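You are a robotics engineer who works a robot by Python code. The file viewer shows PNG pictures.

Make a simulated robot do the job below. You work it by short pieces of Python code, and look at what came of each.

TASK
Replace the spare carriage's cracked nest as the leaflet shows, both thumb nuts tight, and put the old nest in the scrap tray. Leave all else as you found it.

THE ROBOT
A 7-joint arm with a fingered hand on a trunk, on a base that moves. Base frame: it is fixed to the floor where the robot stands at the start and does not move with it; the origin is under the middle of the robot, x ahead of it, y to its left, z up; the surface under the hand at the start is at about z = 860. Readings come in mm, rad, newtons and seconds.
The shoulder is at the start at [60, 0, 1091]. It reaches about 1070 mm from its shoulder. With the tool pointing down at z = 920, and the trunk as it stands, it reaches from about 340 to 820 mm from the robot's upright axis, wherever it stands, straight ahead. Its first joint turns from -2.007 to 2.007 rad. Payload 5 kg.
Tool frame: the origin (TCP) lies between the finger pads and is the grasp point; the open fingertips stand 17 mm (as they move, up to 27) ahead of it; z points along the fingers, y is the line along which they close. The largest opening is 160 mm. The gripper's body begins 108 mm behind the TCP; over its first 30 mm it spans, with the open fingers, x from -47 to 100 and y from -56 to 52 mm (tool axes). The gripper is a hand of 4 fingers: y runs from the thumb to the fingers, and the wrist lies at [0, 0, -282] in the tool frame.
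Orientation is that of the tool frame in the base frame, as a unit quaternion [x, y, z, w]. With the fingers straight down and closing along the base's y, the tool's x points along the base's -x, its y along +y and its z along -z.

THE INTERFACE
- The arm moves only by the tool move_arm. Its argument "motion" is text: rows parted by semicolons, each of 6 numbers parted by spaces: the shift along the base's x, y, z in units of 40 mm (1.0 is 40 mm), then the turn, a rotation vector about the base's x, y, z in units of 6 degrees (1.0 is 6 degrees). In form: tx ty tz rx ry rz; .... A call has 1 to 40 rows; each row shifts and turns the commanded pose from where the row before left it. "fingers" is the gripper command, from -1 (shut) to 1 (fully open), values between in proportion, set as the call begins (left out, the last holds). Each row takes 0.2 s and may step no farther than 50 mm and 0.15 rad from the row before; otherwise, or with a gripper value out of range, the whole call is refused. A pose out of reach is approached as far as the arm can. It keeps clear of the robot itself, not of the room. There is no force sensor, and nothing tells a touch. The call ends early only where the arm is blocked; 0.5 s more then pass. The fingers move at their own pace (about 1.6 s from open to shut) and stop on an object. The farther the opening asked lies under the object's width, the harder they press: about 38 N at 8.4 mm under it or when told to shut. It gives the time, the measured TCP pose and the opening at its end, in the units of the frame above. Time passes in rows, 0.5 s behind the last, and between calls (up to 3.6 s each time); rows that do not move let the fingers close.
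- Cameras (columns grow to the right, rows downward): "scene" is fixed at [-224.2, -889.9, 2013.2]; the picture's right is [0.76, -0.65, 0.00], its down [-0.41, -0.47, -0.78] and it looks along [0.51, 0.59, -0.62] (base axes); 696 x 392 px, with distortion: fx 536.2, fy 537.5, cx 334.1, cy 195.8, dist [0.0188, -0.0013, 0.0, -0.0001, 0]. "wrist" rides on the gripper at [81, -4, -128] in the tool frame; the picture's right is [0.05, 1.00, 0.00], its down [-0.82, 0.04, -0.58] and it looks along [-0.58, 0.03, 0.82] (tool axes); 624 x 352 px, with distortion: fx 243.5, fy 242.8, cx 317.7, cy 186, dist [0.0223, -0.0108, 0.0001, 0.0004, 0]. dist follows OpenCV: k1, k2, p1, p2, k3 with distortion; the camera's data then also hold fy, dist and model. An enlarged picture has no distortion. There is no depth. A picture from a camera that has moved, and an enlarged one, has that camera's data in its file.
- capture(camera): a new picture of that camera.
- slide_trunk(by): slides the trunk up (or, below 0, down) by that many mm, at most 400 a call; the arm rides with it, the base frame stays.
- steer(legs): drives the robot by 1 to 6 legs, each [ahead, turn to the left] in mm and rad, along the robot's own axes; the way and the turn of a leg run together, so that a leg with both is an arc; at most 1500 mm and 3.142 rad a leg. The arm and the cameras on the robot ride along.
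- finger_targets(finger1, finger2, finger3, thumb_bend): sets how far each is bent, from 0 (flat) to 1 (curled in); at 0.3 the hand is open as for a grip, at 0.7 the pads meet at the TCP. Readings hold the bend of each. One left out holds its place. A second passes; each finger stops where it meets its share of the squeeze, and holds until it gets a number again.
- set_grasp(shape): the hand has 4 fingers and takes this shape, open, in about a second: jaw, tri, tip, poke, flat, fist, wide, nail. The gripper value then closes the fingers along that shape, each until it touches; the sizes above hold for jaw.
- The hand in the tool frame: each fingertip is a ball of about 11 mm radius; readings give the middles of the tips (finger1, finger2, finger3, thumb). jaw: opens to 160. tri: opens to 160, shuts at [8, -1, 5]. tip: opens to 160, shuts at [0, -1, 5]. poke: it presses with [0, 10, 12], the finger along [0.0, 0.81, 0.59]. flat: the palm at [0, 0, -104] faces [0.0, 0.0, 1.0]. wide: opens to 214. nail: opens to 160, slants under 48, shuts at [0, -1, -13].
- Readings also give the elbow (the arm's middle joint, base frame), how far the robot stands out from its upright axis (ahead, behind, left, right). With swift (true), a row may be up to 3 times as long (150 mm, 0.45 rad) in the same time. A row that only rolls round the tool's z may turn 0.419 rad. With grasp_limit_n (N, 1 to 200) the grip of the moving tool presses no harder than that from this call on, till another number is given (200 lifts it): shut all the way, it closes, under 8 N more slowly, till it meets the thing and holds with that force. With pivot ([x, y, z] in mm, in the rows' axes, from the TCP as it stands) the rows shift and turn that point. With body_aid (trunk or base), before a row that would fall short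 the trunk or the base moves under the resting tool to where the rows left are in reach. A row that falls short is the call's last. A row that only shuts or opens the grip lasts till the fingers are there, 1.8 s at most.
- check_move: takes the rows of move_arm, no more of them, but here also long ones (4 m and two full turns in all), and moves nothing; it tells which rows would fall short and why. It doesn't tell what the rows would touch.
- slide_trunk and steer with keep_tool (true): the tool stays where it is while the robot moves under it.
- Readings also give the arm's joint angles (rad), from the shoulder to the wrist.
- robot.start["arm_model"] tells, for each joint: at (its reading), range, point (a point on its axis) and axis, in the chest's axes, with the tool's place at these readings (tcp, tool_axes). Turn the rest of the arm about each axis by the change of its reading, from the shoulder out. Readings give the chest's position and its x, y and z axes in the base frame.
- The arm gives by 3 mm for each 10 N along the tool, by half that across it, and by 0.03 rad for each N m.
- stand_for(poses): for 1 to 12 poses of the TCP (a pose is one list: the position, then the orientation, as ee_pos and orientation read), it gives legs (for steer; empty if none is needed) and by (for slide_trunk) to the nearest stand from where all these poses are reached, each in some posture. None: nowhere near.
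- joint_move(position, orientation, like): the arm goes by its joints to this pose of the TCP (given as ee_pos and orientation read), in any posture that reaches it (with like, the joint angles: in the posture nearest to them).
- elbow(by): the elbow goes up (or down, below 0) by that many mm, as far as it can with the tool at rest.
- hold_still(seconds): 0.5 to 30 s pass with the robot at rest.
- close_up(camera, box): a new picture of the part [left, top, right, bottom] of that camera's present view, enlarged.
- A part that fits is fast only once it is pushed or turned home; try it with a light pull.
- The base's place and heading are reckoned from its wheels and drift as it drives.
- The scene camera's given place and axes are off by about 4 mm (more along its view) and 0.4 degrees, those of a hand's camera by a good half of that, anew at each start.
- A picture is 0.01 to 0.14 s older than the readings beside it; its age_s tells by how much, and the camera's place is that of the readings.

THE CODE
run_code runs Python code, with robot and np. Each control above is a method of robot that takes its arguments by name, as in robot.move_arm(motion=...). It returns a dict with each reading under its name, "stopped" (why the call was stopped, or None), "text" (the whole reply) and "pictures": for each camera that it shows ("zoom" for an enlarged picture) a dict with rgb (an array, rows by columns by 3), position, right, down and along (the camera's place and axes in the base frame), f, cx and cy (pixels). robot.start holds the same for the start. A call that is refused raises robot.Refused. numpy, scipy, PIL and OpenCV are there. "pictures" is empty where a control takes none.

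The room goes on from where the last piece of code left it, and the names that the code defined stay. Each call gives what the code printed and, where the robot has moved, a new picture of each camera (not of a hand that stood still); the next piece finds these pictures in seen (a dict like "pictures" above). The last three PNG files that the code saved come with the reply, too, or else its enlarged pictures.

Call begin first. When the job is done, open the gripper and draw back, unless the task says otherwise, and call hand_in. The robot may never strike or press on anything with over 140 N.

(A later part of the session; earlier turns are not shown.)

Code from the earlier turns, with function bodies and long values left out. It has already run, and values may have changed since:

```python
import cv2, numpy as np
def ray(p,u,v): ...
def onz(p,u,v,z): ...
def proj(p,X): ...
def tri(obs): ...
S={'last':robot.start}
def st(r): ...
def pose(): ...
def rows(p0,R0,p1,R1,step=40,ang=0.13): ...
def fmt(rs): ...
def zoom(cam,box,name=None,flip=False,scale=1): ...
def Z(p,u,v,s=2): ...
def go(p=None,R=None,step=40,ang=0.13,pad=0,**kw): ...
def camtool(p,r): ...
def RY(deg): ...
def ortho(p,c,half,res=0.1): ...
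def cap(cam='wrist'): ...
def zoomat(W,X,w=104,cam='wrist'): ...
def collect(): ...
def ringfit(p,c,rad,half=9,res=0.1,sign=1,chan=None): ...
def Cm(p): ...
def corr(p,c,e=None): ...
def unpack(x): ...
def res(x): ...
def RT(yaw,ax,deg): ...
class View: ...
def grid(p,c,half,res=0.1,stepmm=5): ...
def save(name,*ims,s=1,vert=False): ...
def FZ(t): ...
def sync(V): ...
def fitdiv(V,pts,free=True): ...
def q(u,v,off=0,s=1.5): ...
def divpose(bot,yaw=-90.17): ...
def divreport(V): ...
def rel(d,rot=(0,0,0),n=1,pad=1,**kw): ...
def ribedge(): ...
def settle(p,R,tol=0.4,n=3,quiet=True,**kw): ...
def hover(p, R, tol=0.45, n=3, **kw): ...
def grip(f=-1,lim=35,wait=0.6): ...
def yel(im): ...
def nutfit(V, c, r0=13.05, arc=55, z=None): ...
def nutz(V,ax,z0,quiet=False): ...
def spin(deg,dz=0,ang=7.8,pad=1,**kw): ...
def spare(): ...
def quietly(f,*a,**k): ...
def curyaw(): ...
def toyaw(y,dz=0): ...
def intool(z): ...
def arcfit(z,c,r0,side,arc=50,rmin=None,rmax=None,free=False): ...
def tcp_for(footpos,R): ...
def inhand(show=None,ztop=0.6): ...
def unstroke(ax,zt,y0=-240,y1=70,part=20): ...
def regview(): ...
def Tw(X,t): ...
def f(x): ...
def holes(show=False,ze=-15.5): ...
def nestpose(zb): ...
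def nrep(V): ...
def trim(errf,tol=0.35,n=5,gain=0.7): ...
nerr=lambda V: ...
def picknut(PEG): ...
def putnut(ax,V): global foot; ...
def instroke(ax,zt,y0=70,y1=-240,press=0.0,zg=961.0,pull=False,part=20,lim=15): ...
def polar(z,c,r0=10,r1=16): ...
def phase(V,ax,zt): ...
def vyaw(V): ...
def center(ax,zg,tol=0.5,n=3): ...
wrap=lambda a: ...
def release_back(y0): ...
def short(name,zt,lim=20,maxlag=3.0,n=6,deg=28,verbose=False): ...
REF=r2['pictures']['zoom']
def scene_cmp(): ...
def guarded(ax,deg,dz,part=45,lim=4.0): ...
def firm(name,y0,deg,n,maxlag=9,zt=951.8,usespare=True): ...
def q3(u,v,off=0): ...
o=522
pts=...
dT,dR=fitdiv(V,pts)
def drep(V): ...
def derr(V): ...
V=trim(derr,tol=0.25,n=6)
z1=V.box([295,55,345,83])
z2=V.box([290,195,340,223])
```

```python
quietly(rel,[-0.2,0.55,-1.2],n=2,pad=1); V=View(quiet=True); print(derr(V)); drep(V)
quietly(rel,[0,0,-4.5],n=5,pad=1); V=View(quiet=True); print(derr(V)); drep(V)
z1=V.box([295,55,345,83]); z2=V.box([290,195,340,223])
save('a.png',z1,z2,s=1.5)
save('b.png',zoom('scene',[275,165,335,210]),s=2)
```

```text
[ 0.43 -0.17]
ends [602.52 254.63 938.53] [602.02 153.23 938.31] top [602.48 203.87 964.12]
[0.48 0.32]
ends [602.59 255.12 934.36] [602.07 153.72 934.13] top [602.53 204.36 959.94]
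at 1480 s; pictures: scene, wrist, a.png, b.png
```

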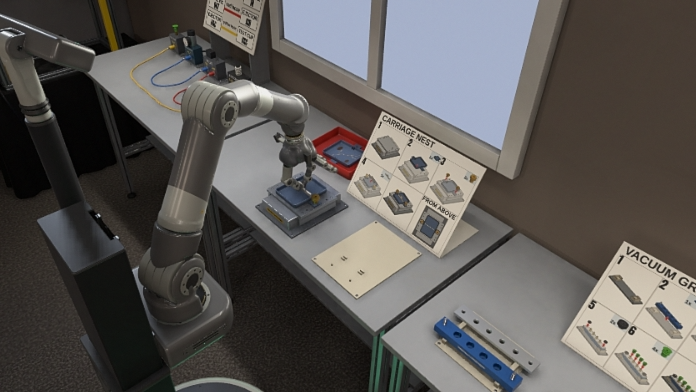

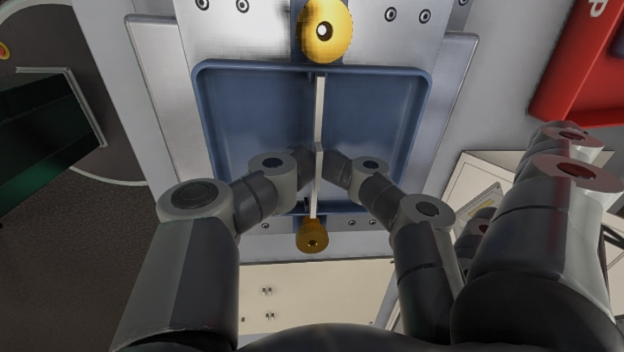

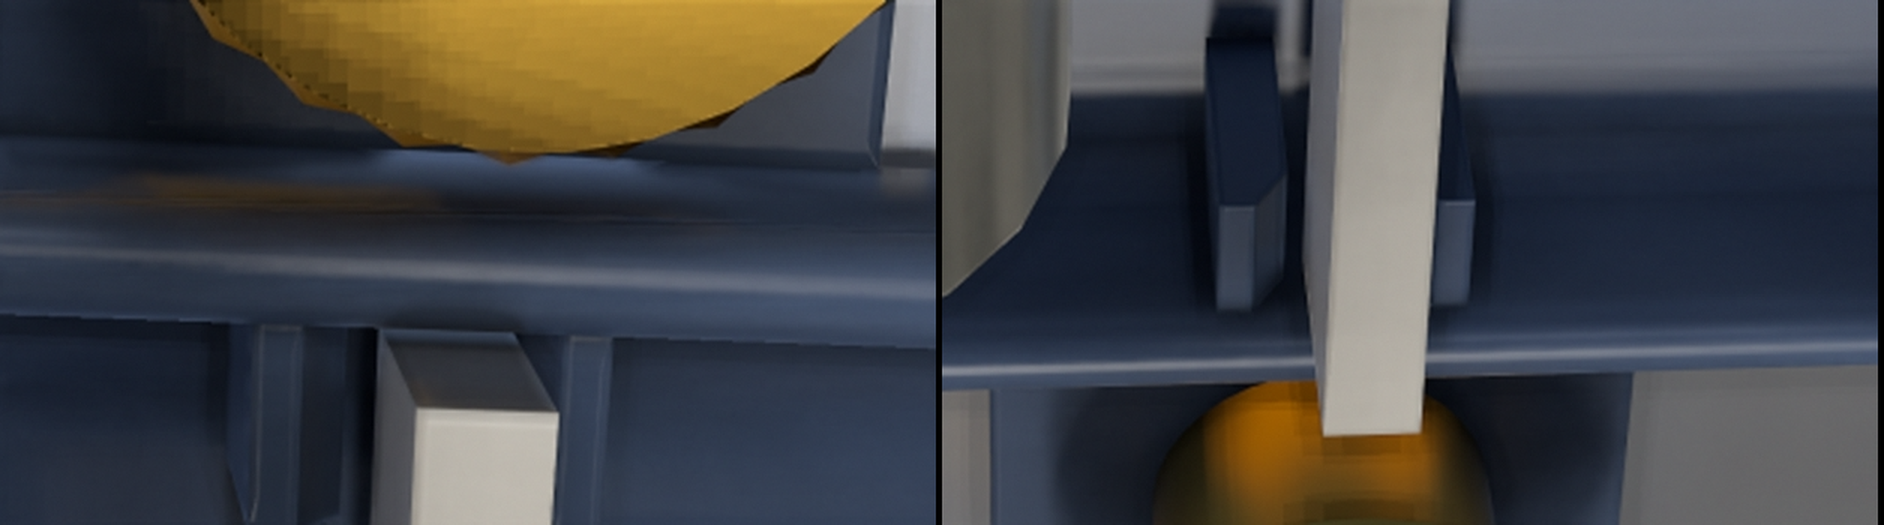

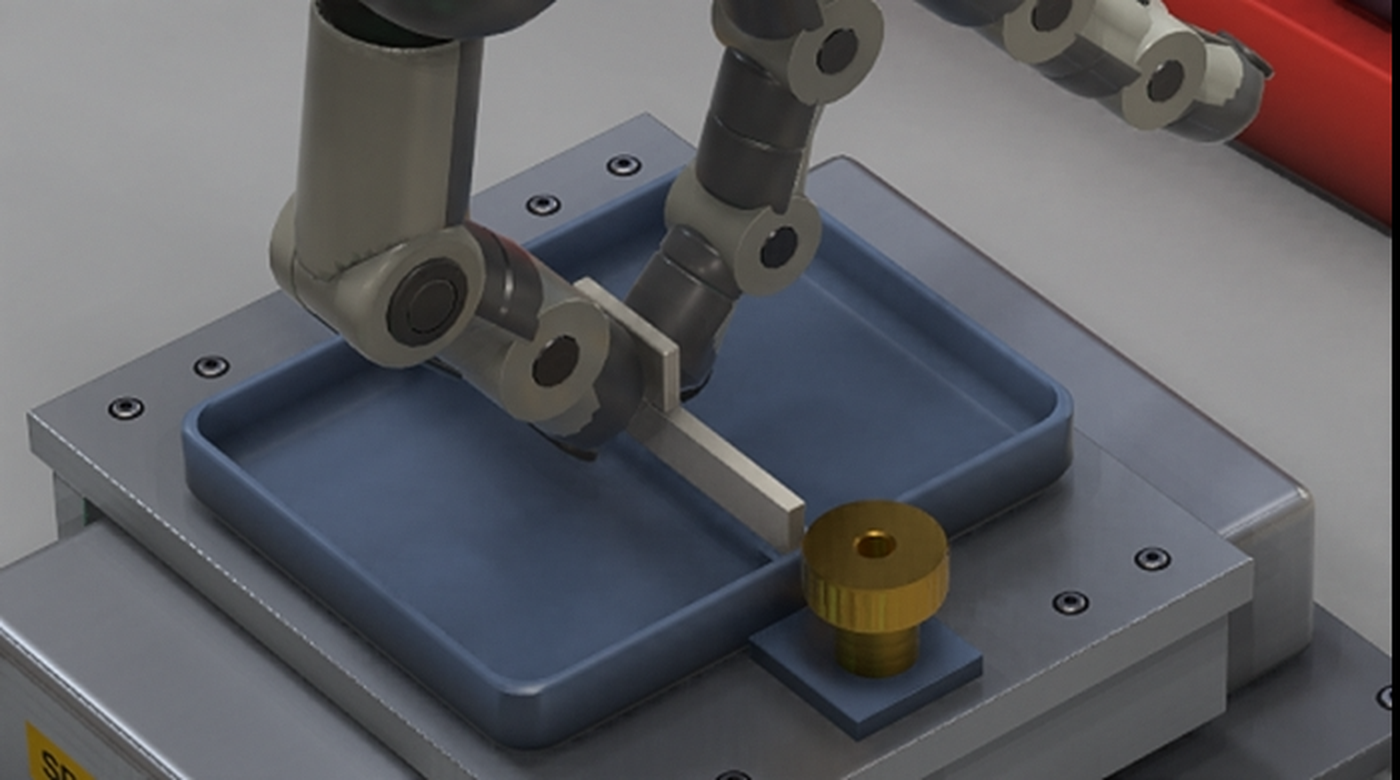

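```python
quietly(rel,[-0.5,-0.2,-4],n=4,pad=1); V=View(quiet=True); print(derr(V)); drep(V)
quietly(rel,[0,0,-4.2],n=4,pad=1); V=View(quiet=True); print(derr(V)); drep(V)
quietly(rel,[0,0,-2],n=2,pad=2); V=View(quiet=True); print(derr(V)); drep(V)
z1=V.box([295,55,345,83]); z2=V.box([290,195,340,223])
save('a.png',z1,z2,s=1.5)
save('b.png',zoom('scene',[275,165,335,210]),s=2)
```

```text
[0.4  0.32]
ends [602.49 255.12 930.08] [602.01 153.72 929.83] top [602.46 204.35 955.65]
[ 0.3  -0.05]
ends [602.44 254.75 925.62] [601.85 153.35 925.55] top [602.36 204.03 951.28]
[0.3  0.07]
ends [602.43 254.87 925.01] [601.87 153.48 924.85] top [602.36 204.13 950.62]
at 1483 s; pictures: scene, wrist, a.png, b.png
```

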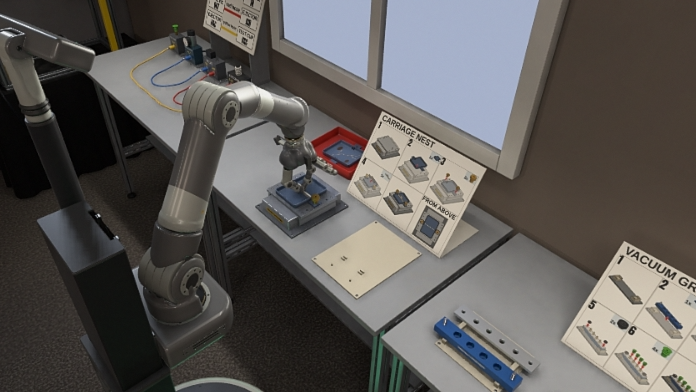

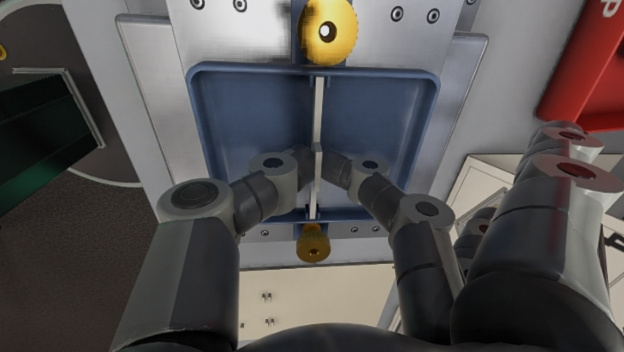

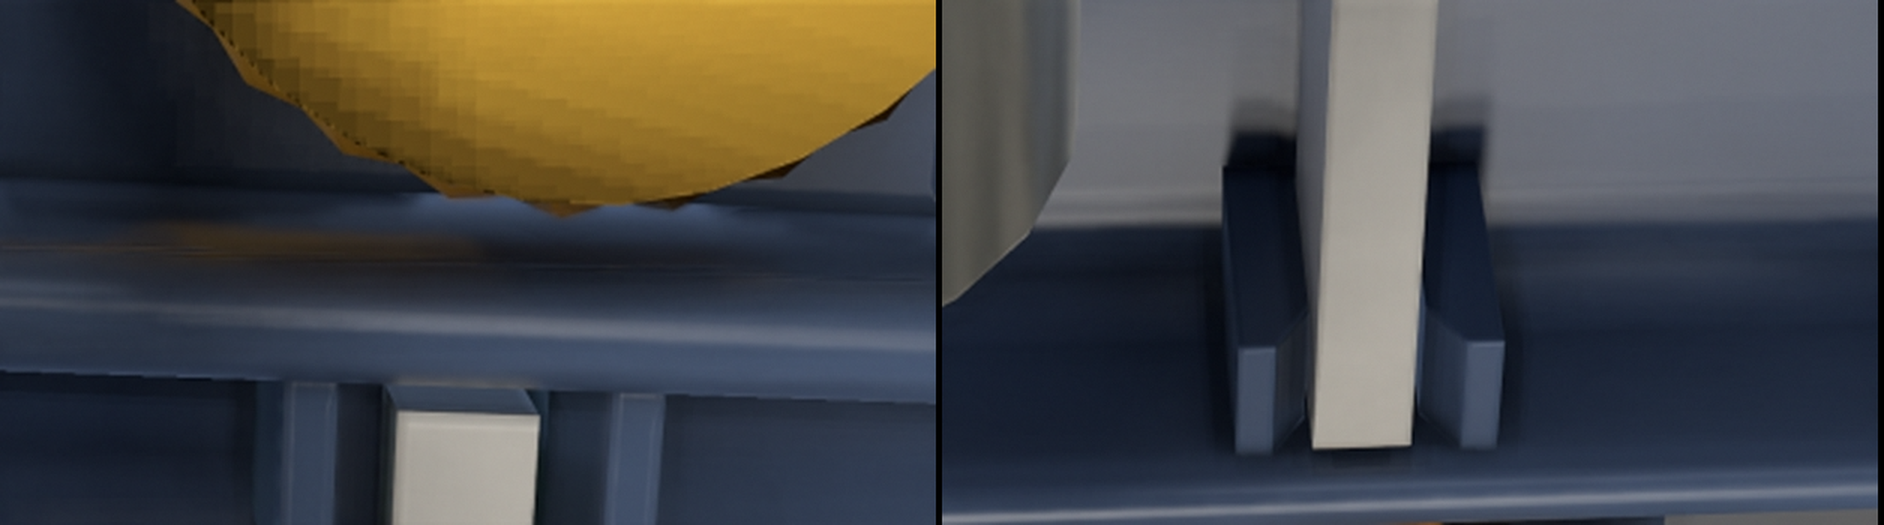

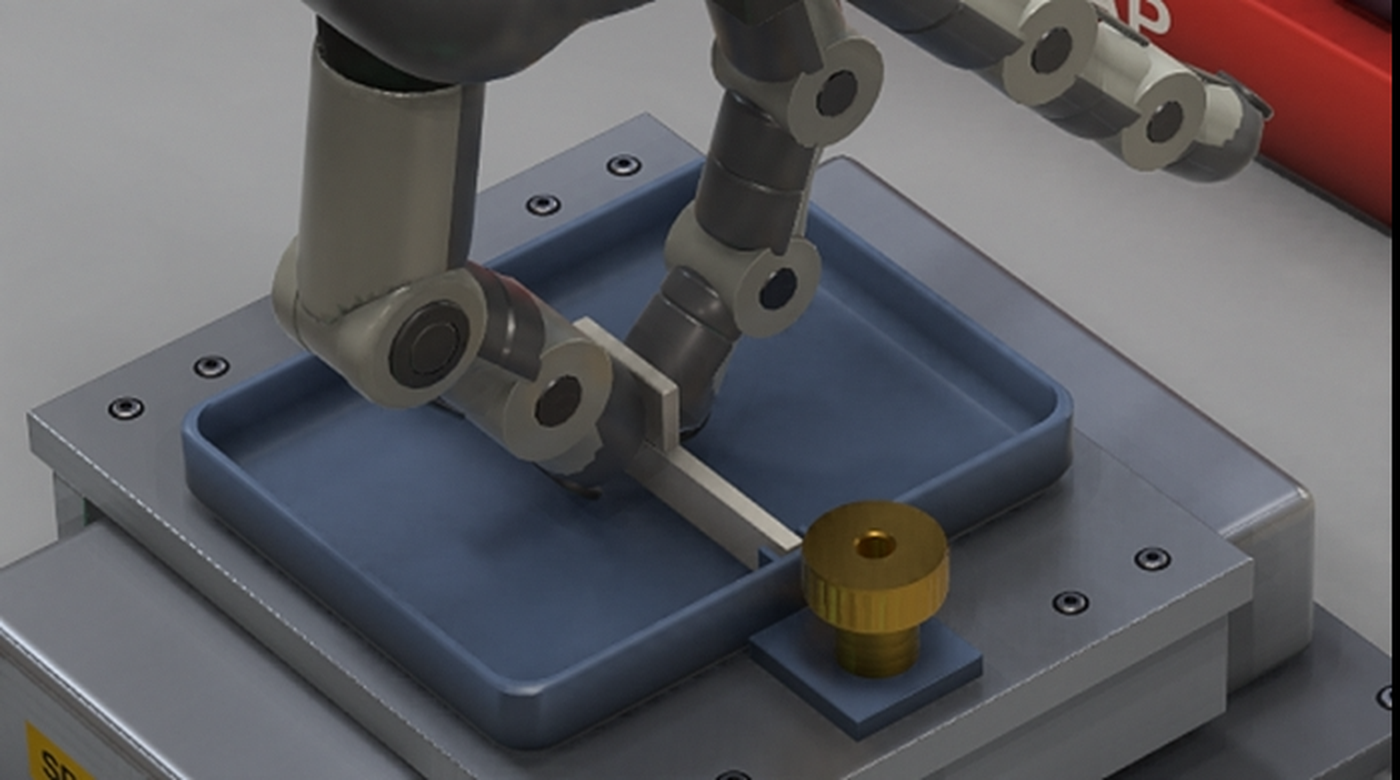

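```python
quietly(rel,[0,0,1.2],n=1,pad=1)
r=st(robot.move_arm(motion='0 0 0 0 0 0',fingers=-0.7)); robot.hold_still(seconds=0.5)
quietly(rel,[0,0,32],n=6,pad=1); V=View(); sync(V)
quietly(go,[602,190,1040],RY(-90),fingers=1,pad=2)
V=View()
save('b.png',grid(V.at([602,204,935],300),[602,204.4,937.5],(85,95),0.2,20))
quietly(go,[480,250,1150],RY(-30),pad=2)
scene_cmp()
now=zoom('scene',[245,160,365,250])
for nm,(u,v,w,h) in dict(tab=(332,117,20,22),endL=(295,100,12,10),endR=(365,152,10,8)).items():
    a=REF['rgb'].astype(np.float32)[v-h:v+h,u-w:u+w,0]; b=now['rgb'].astype(np.float32)[v-h:v+h,u-w:u+w,0]
    cc,M=cv2.findTransformECC(a,b,np.eye(2,3,dtype=np.float32),cv2.MOTION_TRANSLATION,(3,200,1e-7),None,1); print(nm,M[:,2],cc)
```

```text
pos [601.8, 205.8, 947.7] q [0.709, 0.703, 0.034, 0.034] open 22.9 stopped None t 1485.2
view: marks ['R3', 'R4', 'L3', 'L4'] tcp [602.21 205.46 979.38] tilt(mrad) [98.1   0.52] yaw -90.36
view: marks ['R1', 'R2', 'R3', 'R4'] tcp [ 602.43  188.87 1039.52] tilt(mrad) [-2.39 -0.73] yaw -89.85
Lnut shift px [0.03 0.2 ] cc 0.998
Rnut shift px [-0.04  0.09] cc 0.998
screwsL shift px [-0.39  0.09] cc 0.932
screwsR shift px [-0.03 -0.01] cc 0.997
px per mm of height [0.06 1.05]
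tab [-1.65 -0.  ] 0.8558224694308537
endL [-1.42  0.05] 0.9897774928503998
endR [-1.71 -0.04] 0.9943713401910886
at 1491 s; pictures: scene, wrist, b.png, a.png
```

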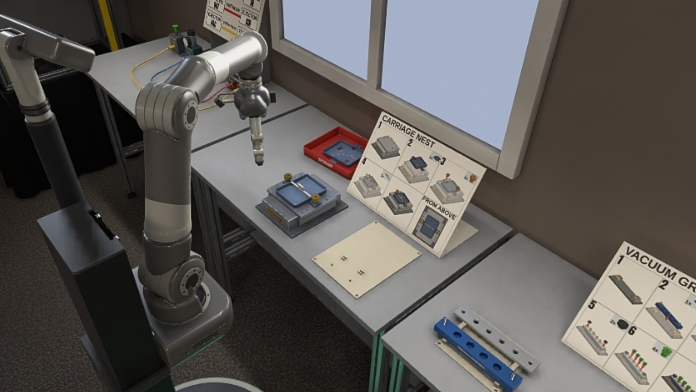

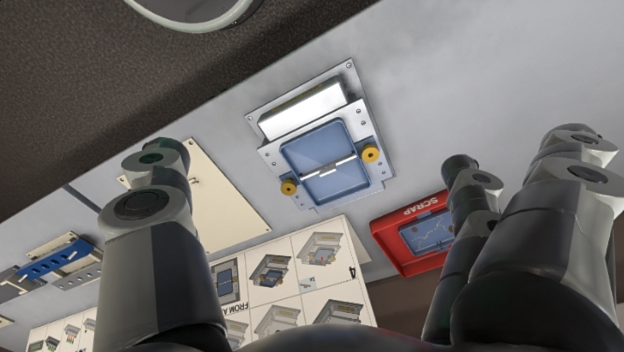

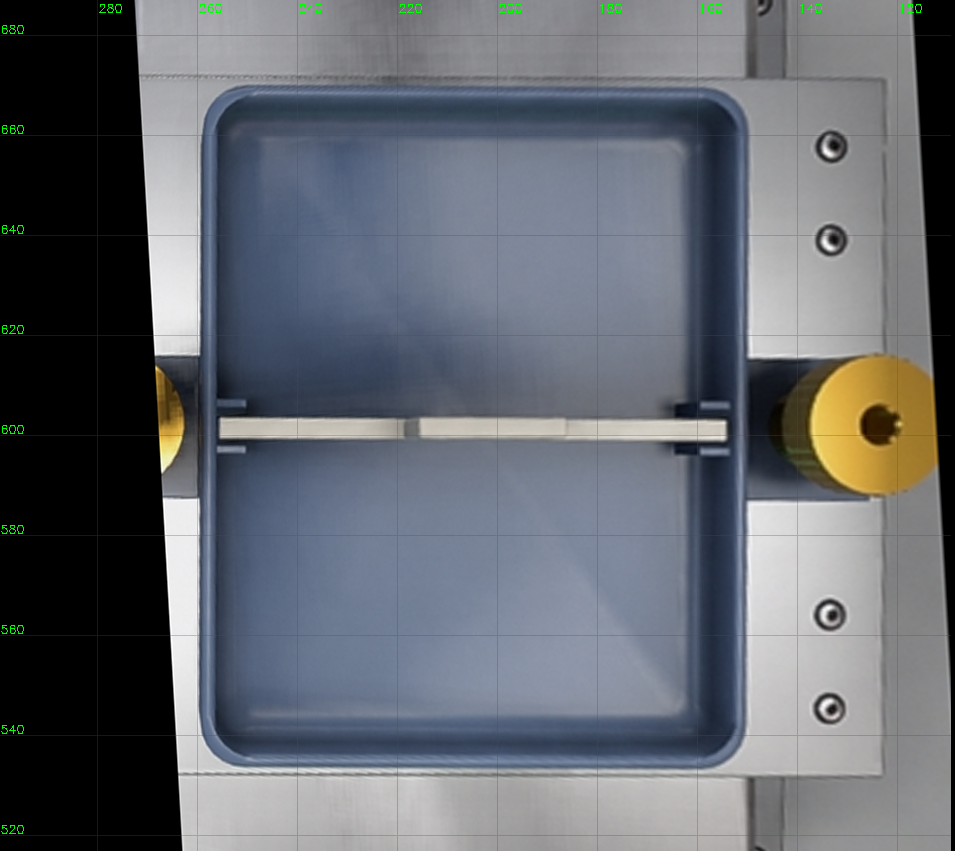

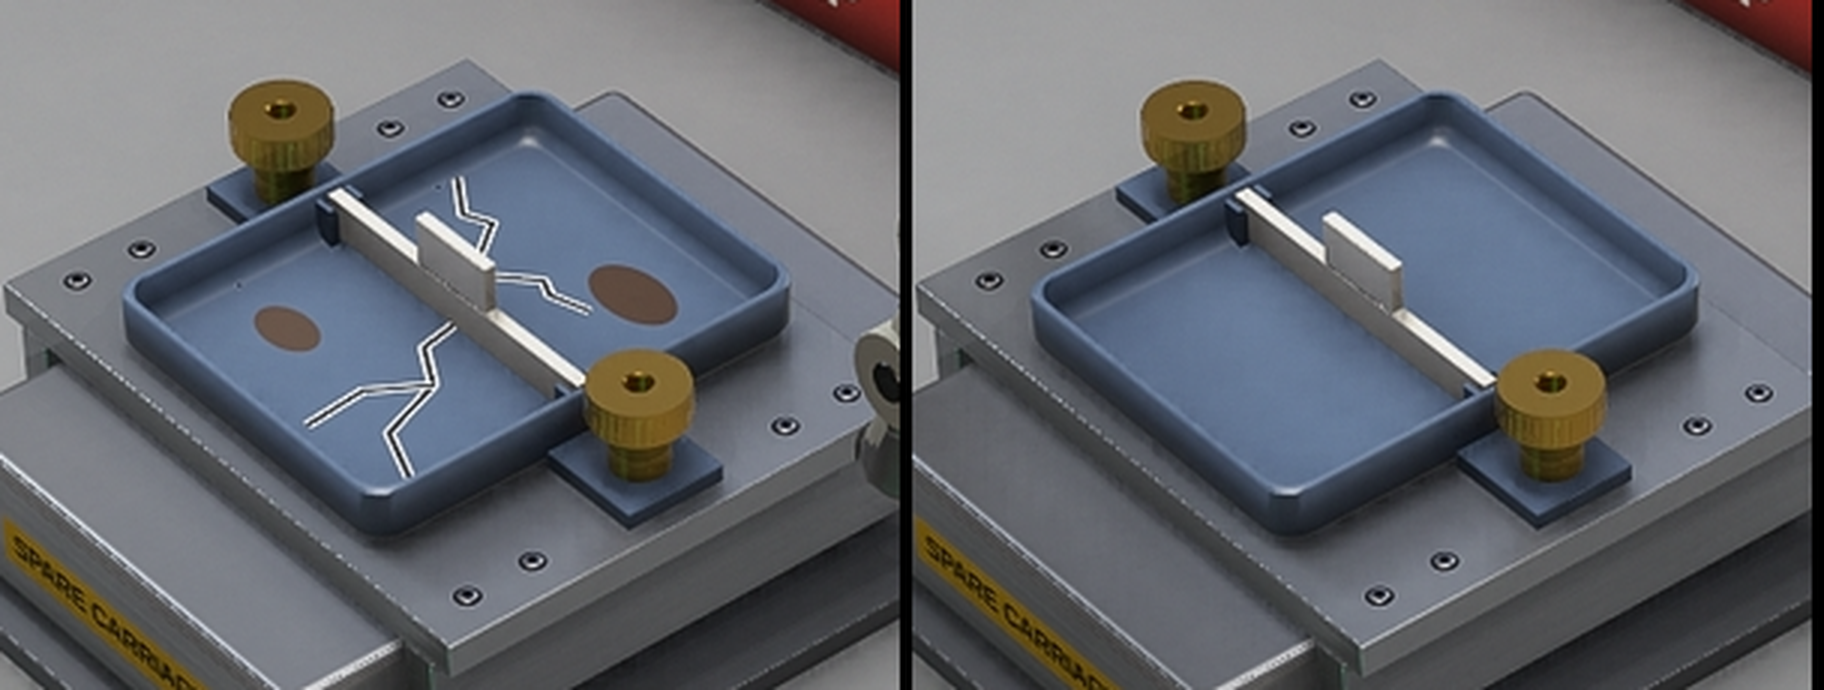

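```python
from PIL import Image
r = robot.hold_still(seconds=1.0)
print(r['text'][:900])
s = robot.capture(camera='scene')
Image.fromarray(s['pictures']['scene']['rgb']).resize((1392,784), Image.LANCZOS).save('final_scene.png')
w = robot.capture(camera='wrist')
Image.fromarray(w['pictures']['wrist']['rgb']).resize((1248,704), Image.LANCZOS).save('final_wrist.png')
```

```text
time_s: 1492.1
ee_pos: [478.9, 249.6, 1150.0]
orientation: [0.259, 0.966, -0.003, 0.002]
opening: 159.8
shape: tip
bend: [0.01, 0.3, 0.01, 0.29]
fingertips: [[29.9, 125.2, -15.0], [0.1, 91.6, 6.6], [-29.4, 125.3, -15.0], [0.5, -93.5, 4.4]]
joint angles: [-0.279, 0.138, 0.283, 1.632, -0.541, 1.648, -0.96]
elbow: [146.8, 39.0, 1468.7]
trunk travel left (down, up): [-700.0, 290.0]
robot x, y, heading: [0.9, 1.4, 0.01]
stands out: [585.0, 302.0, 385.0, 345.0]
chest position: [3.4, 1.5, 1092.1]
chest axes: [[0.9999, 0.0103, 0.0], [-0.0103, 0.9999, -0.0001], [0.0, 0.0001, 1.0]]
at 1492 s; pictures: scene, wrist, final_scene.png, final_wrist.png
```

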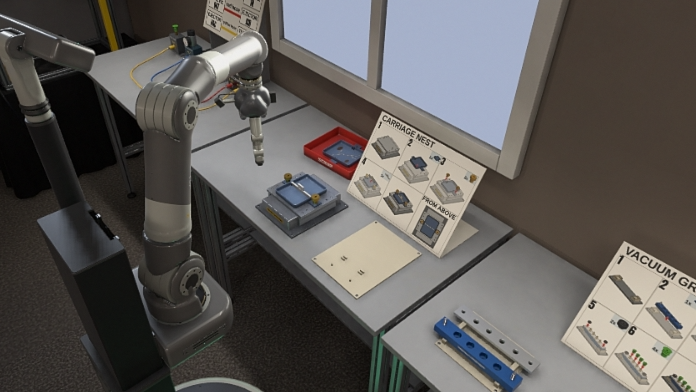

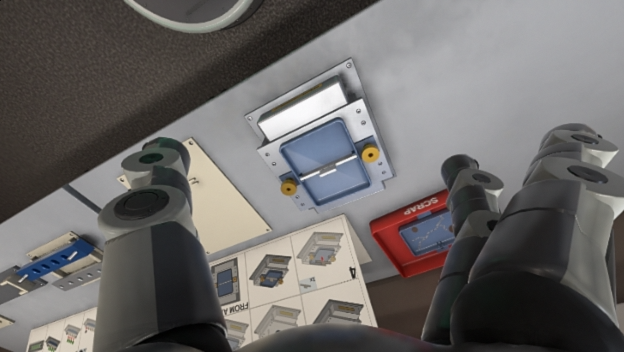

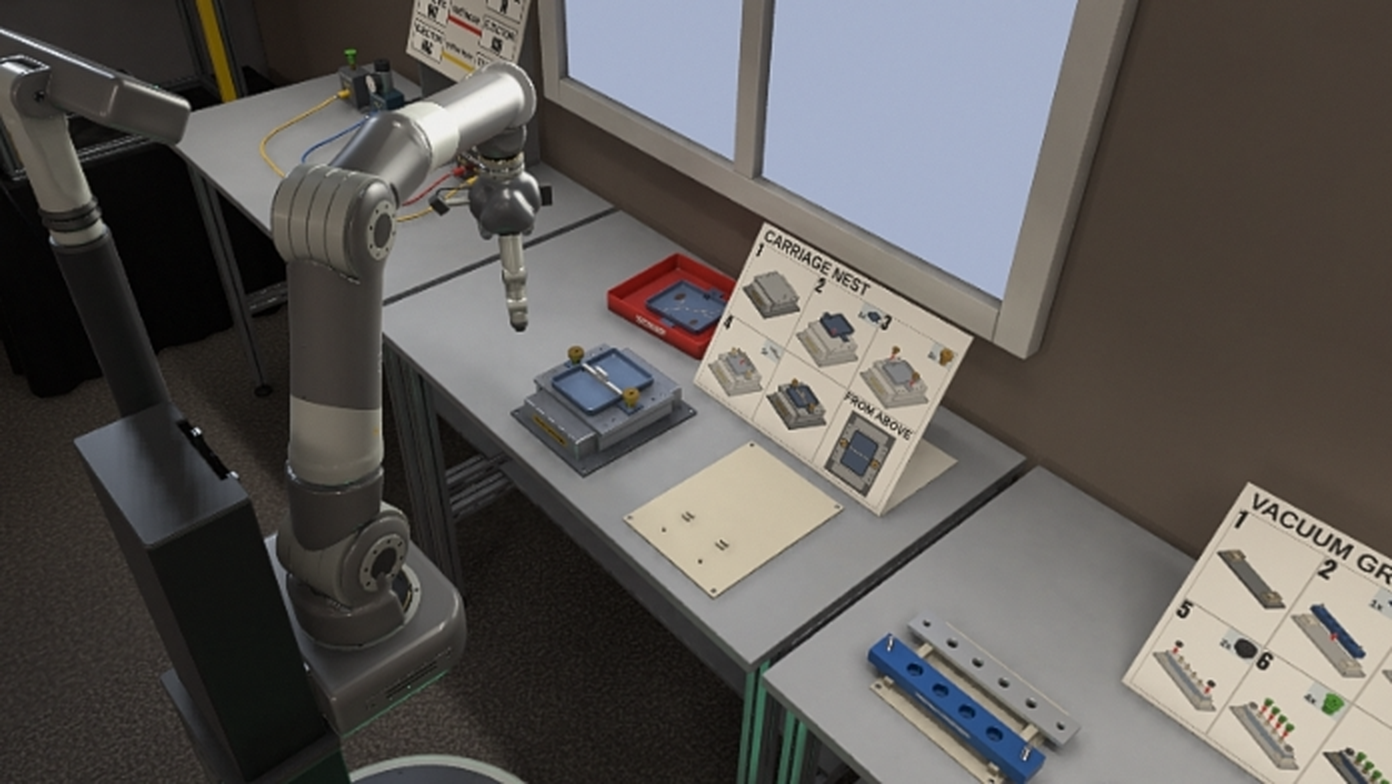

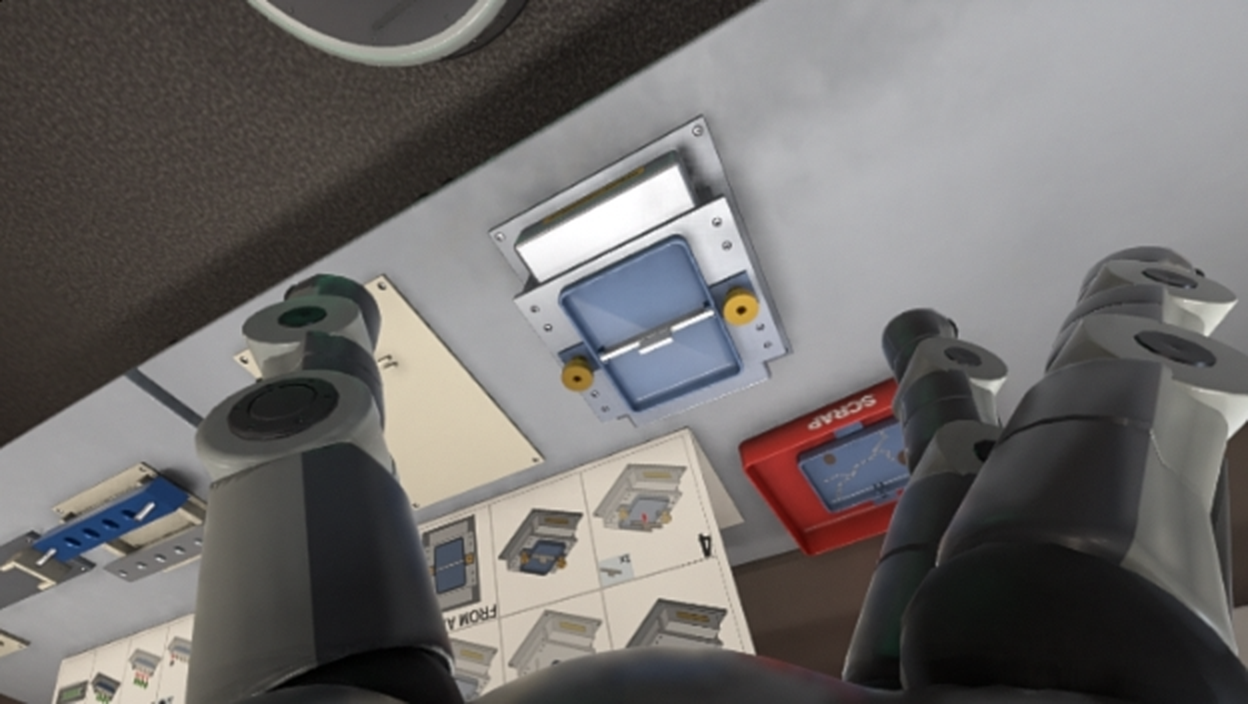

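Request:
hand_in()

```text
Handed in.
```

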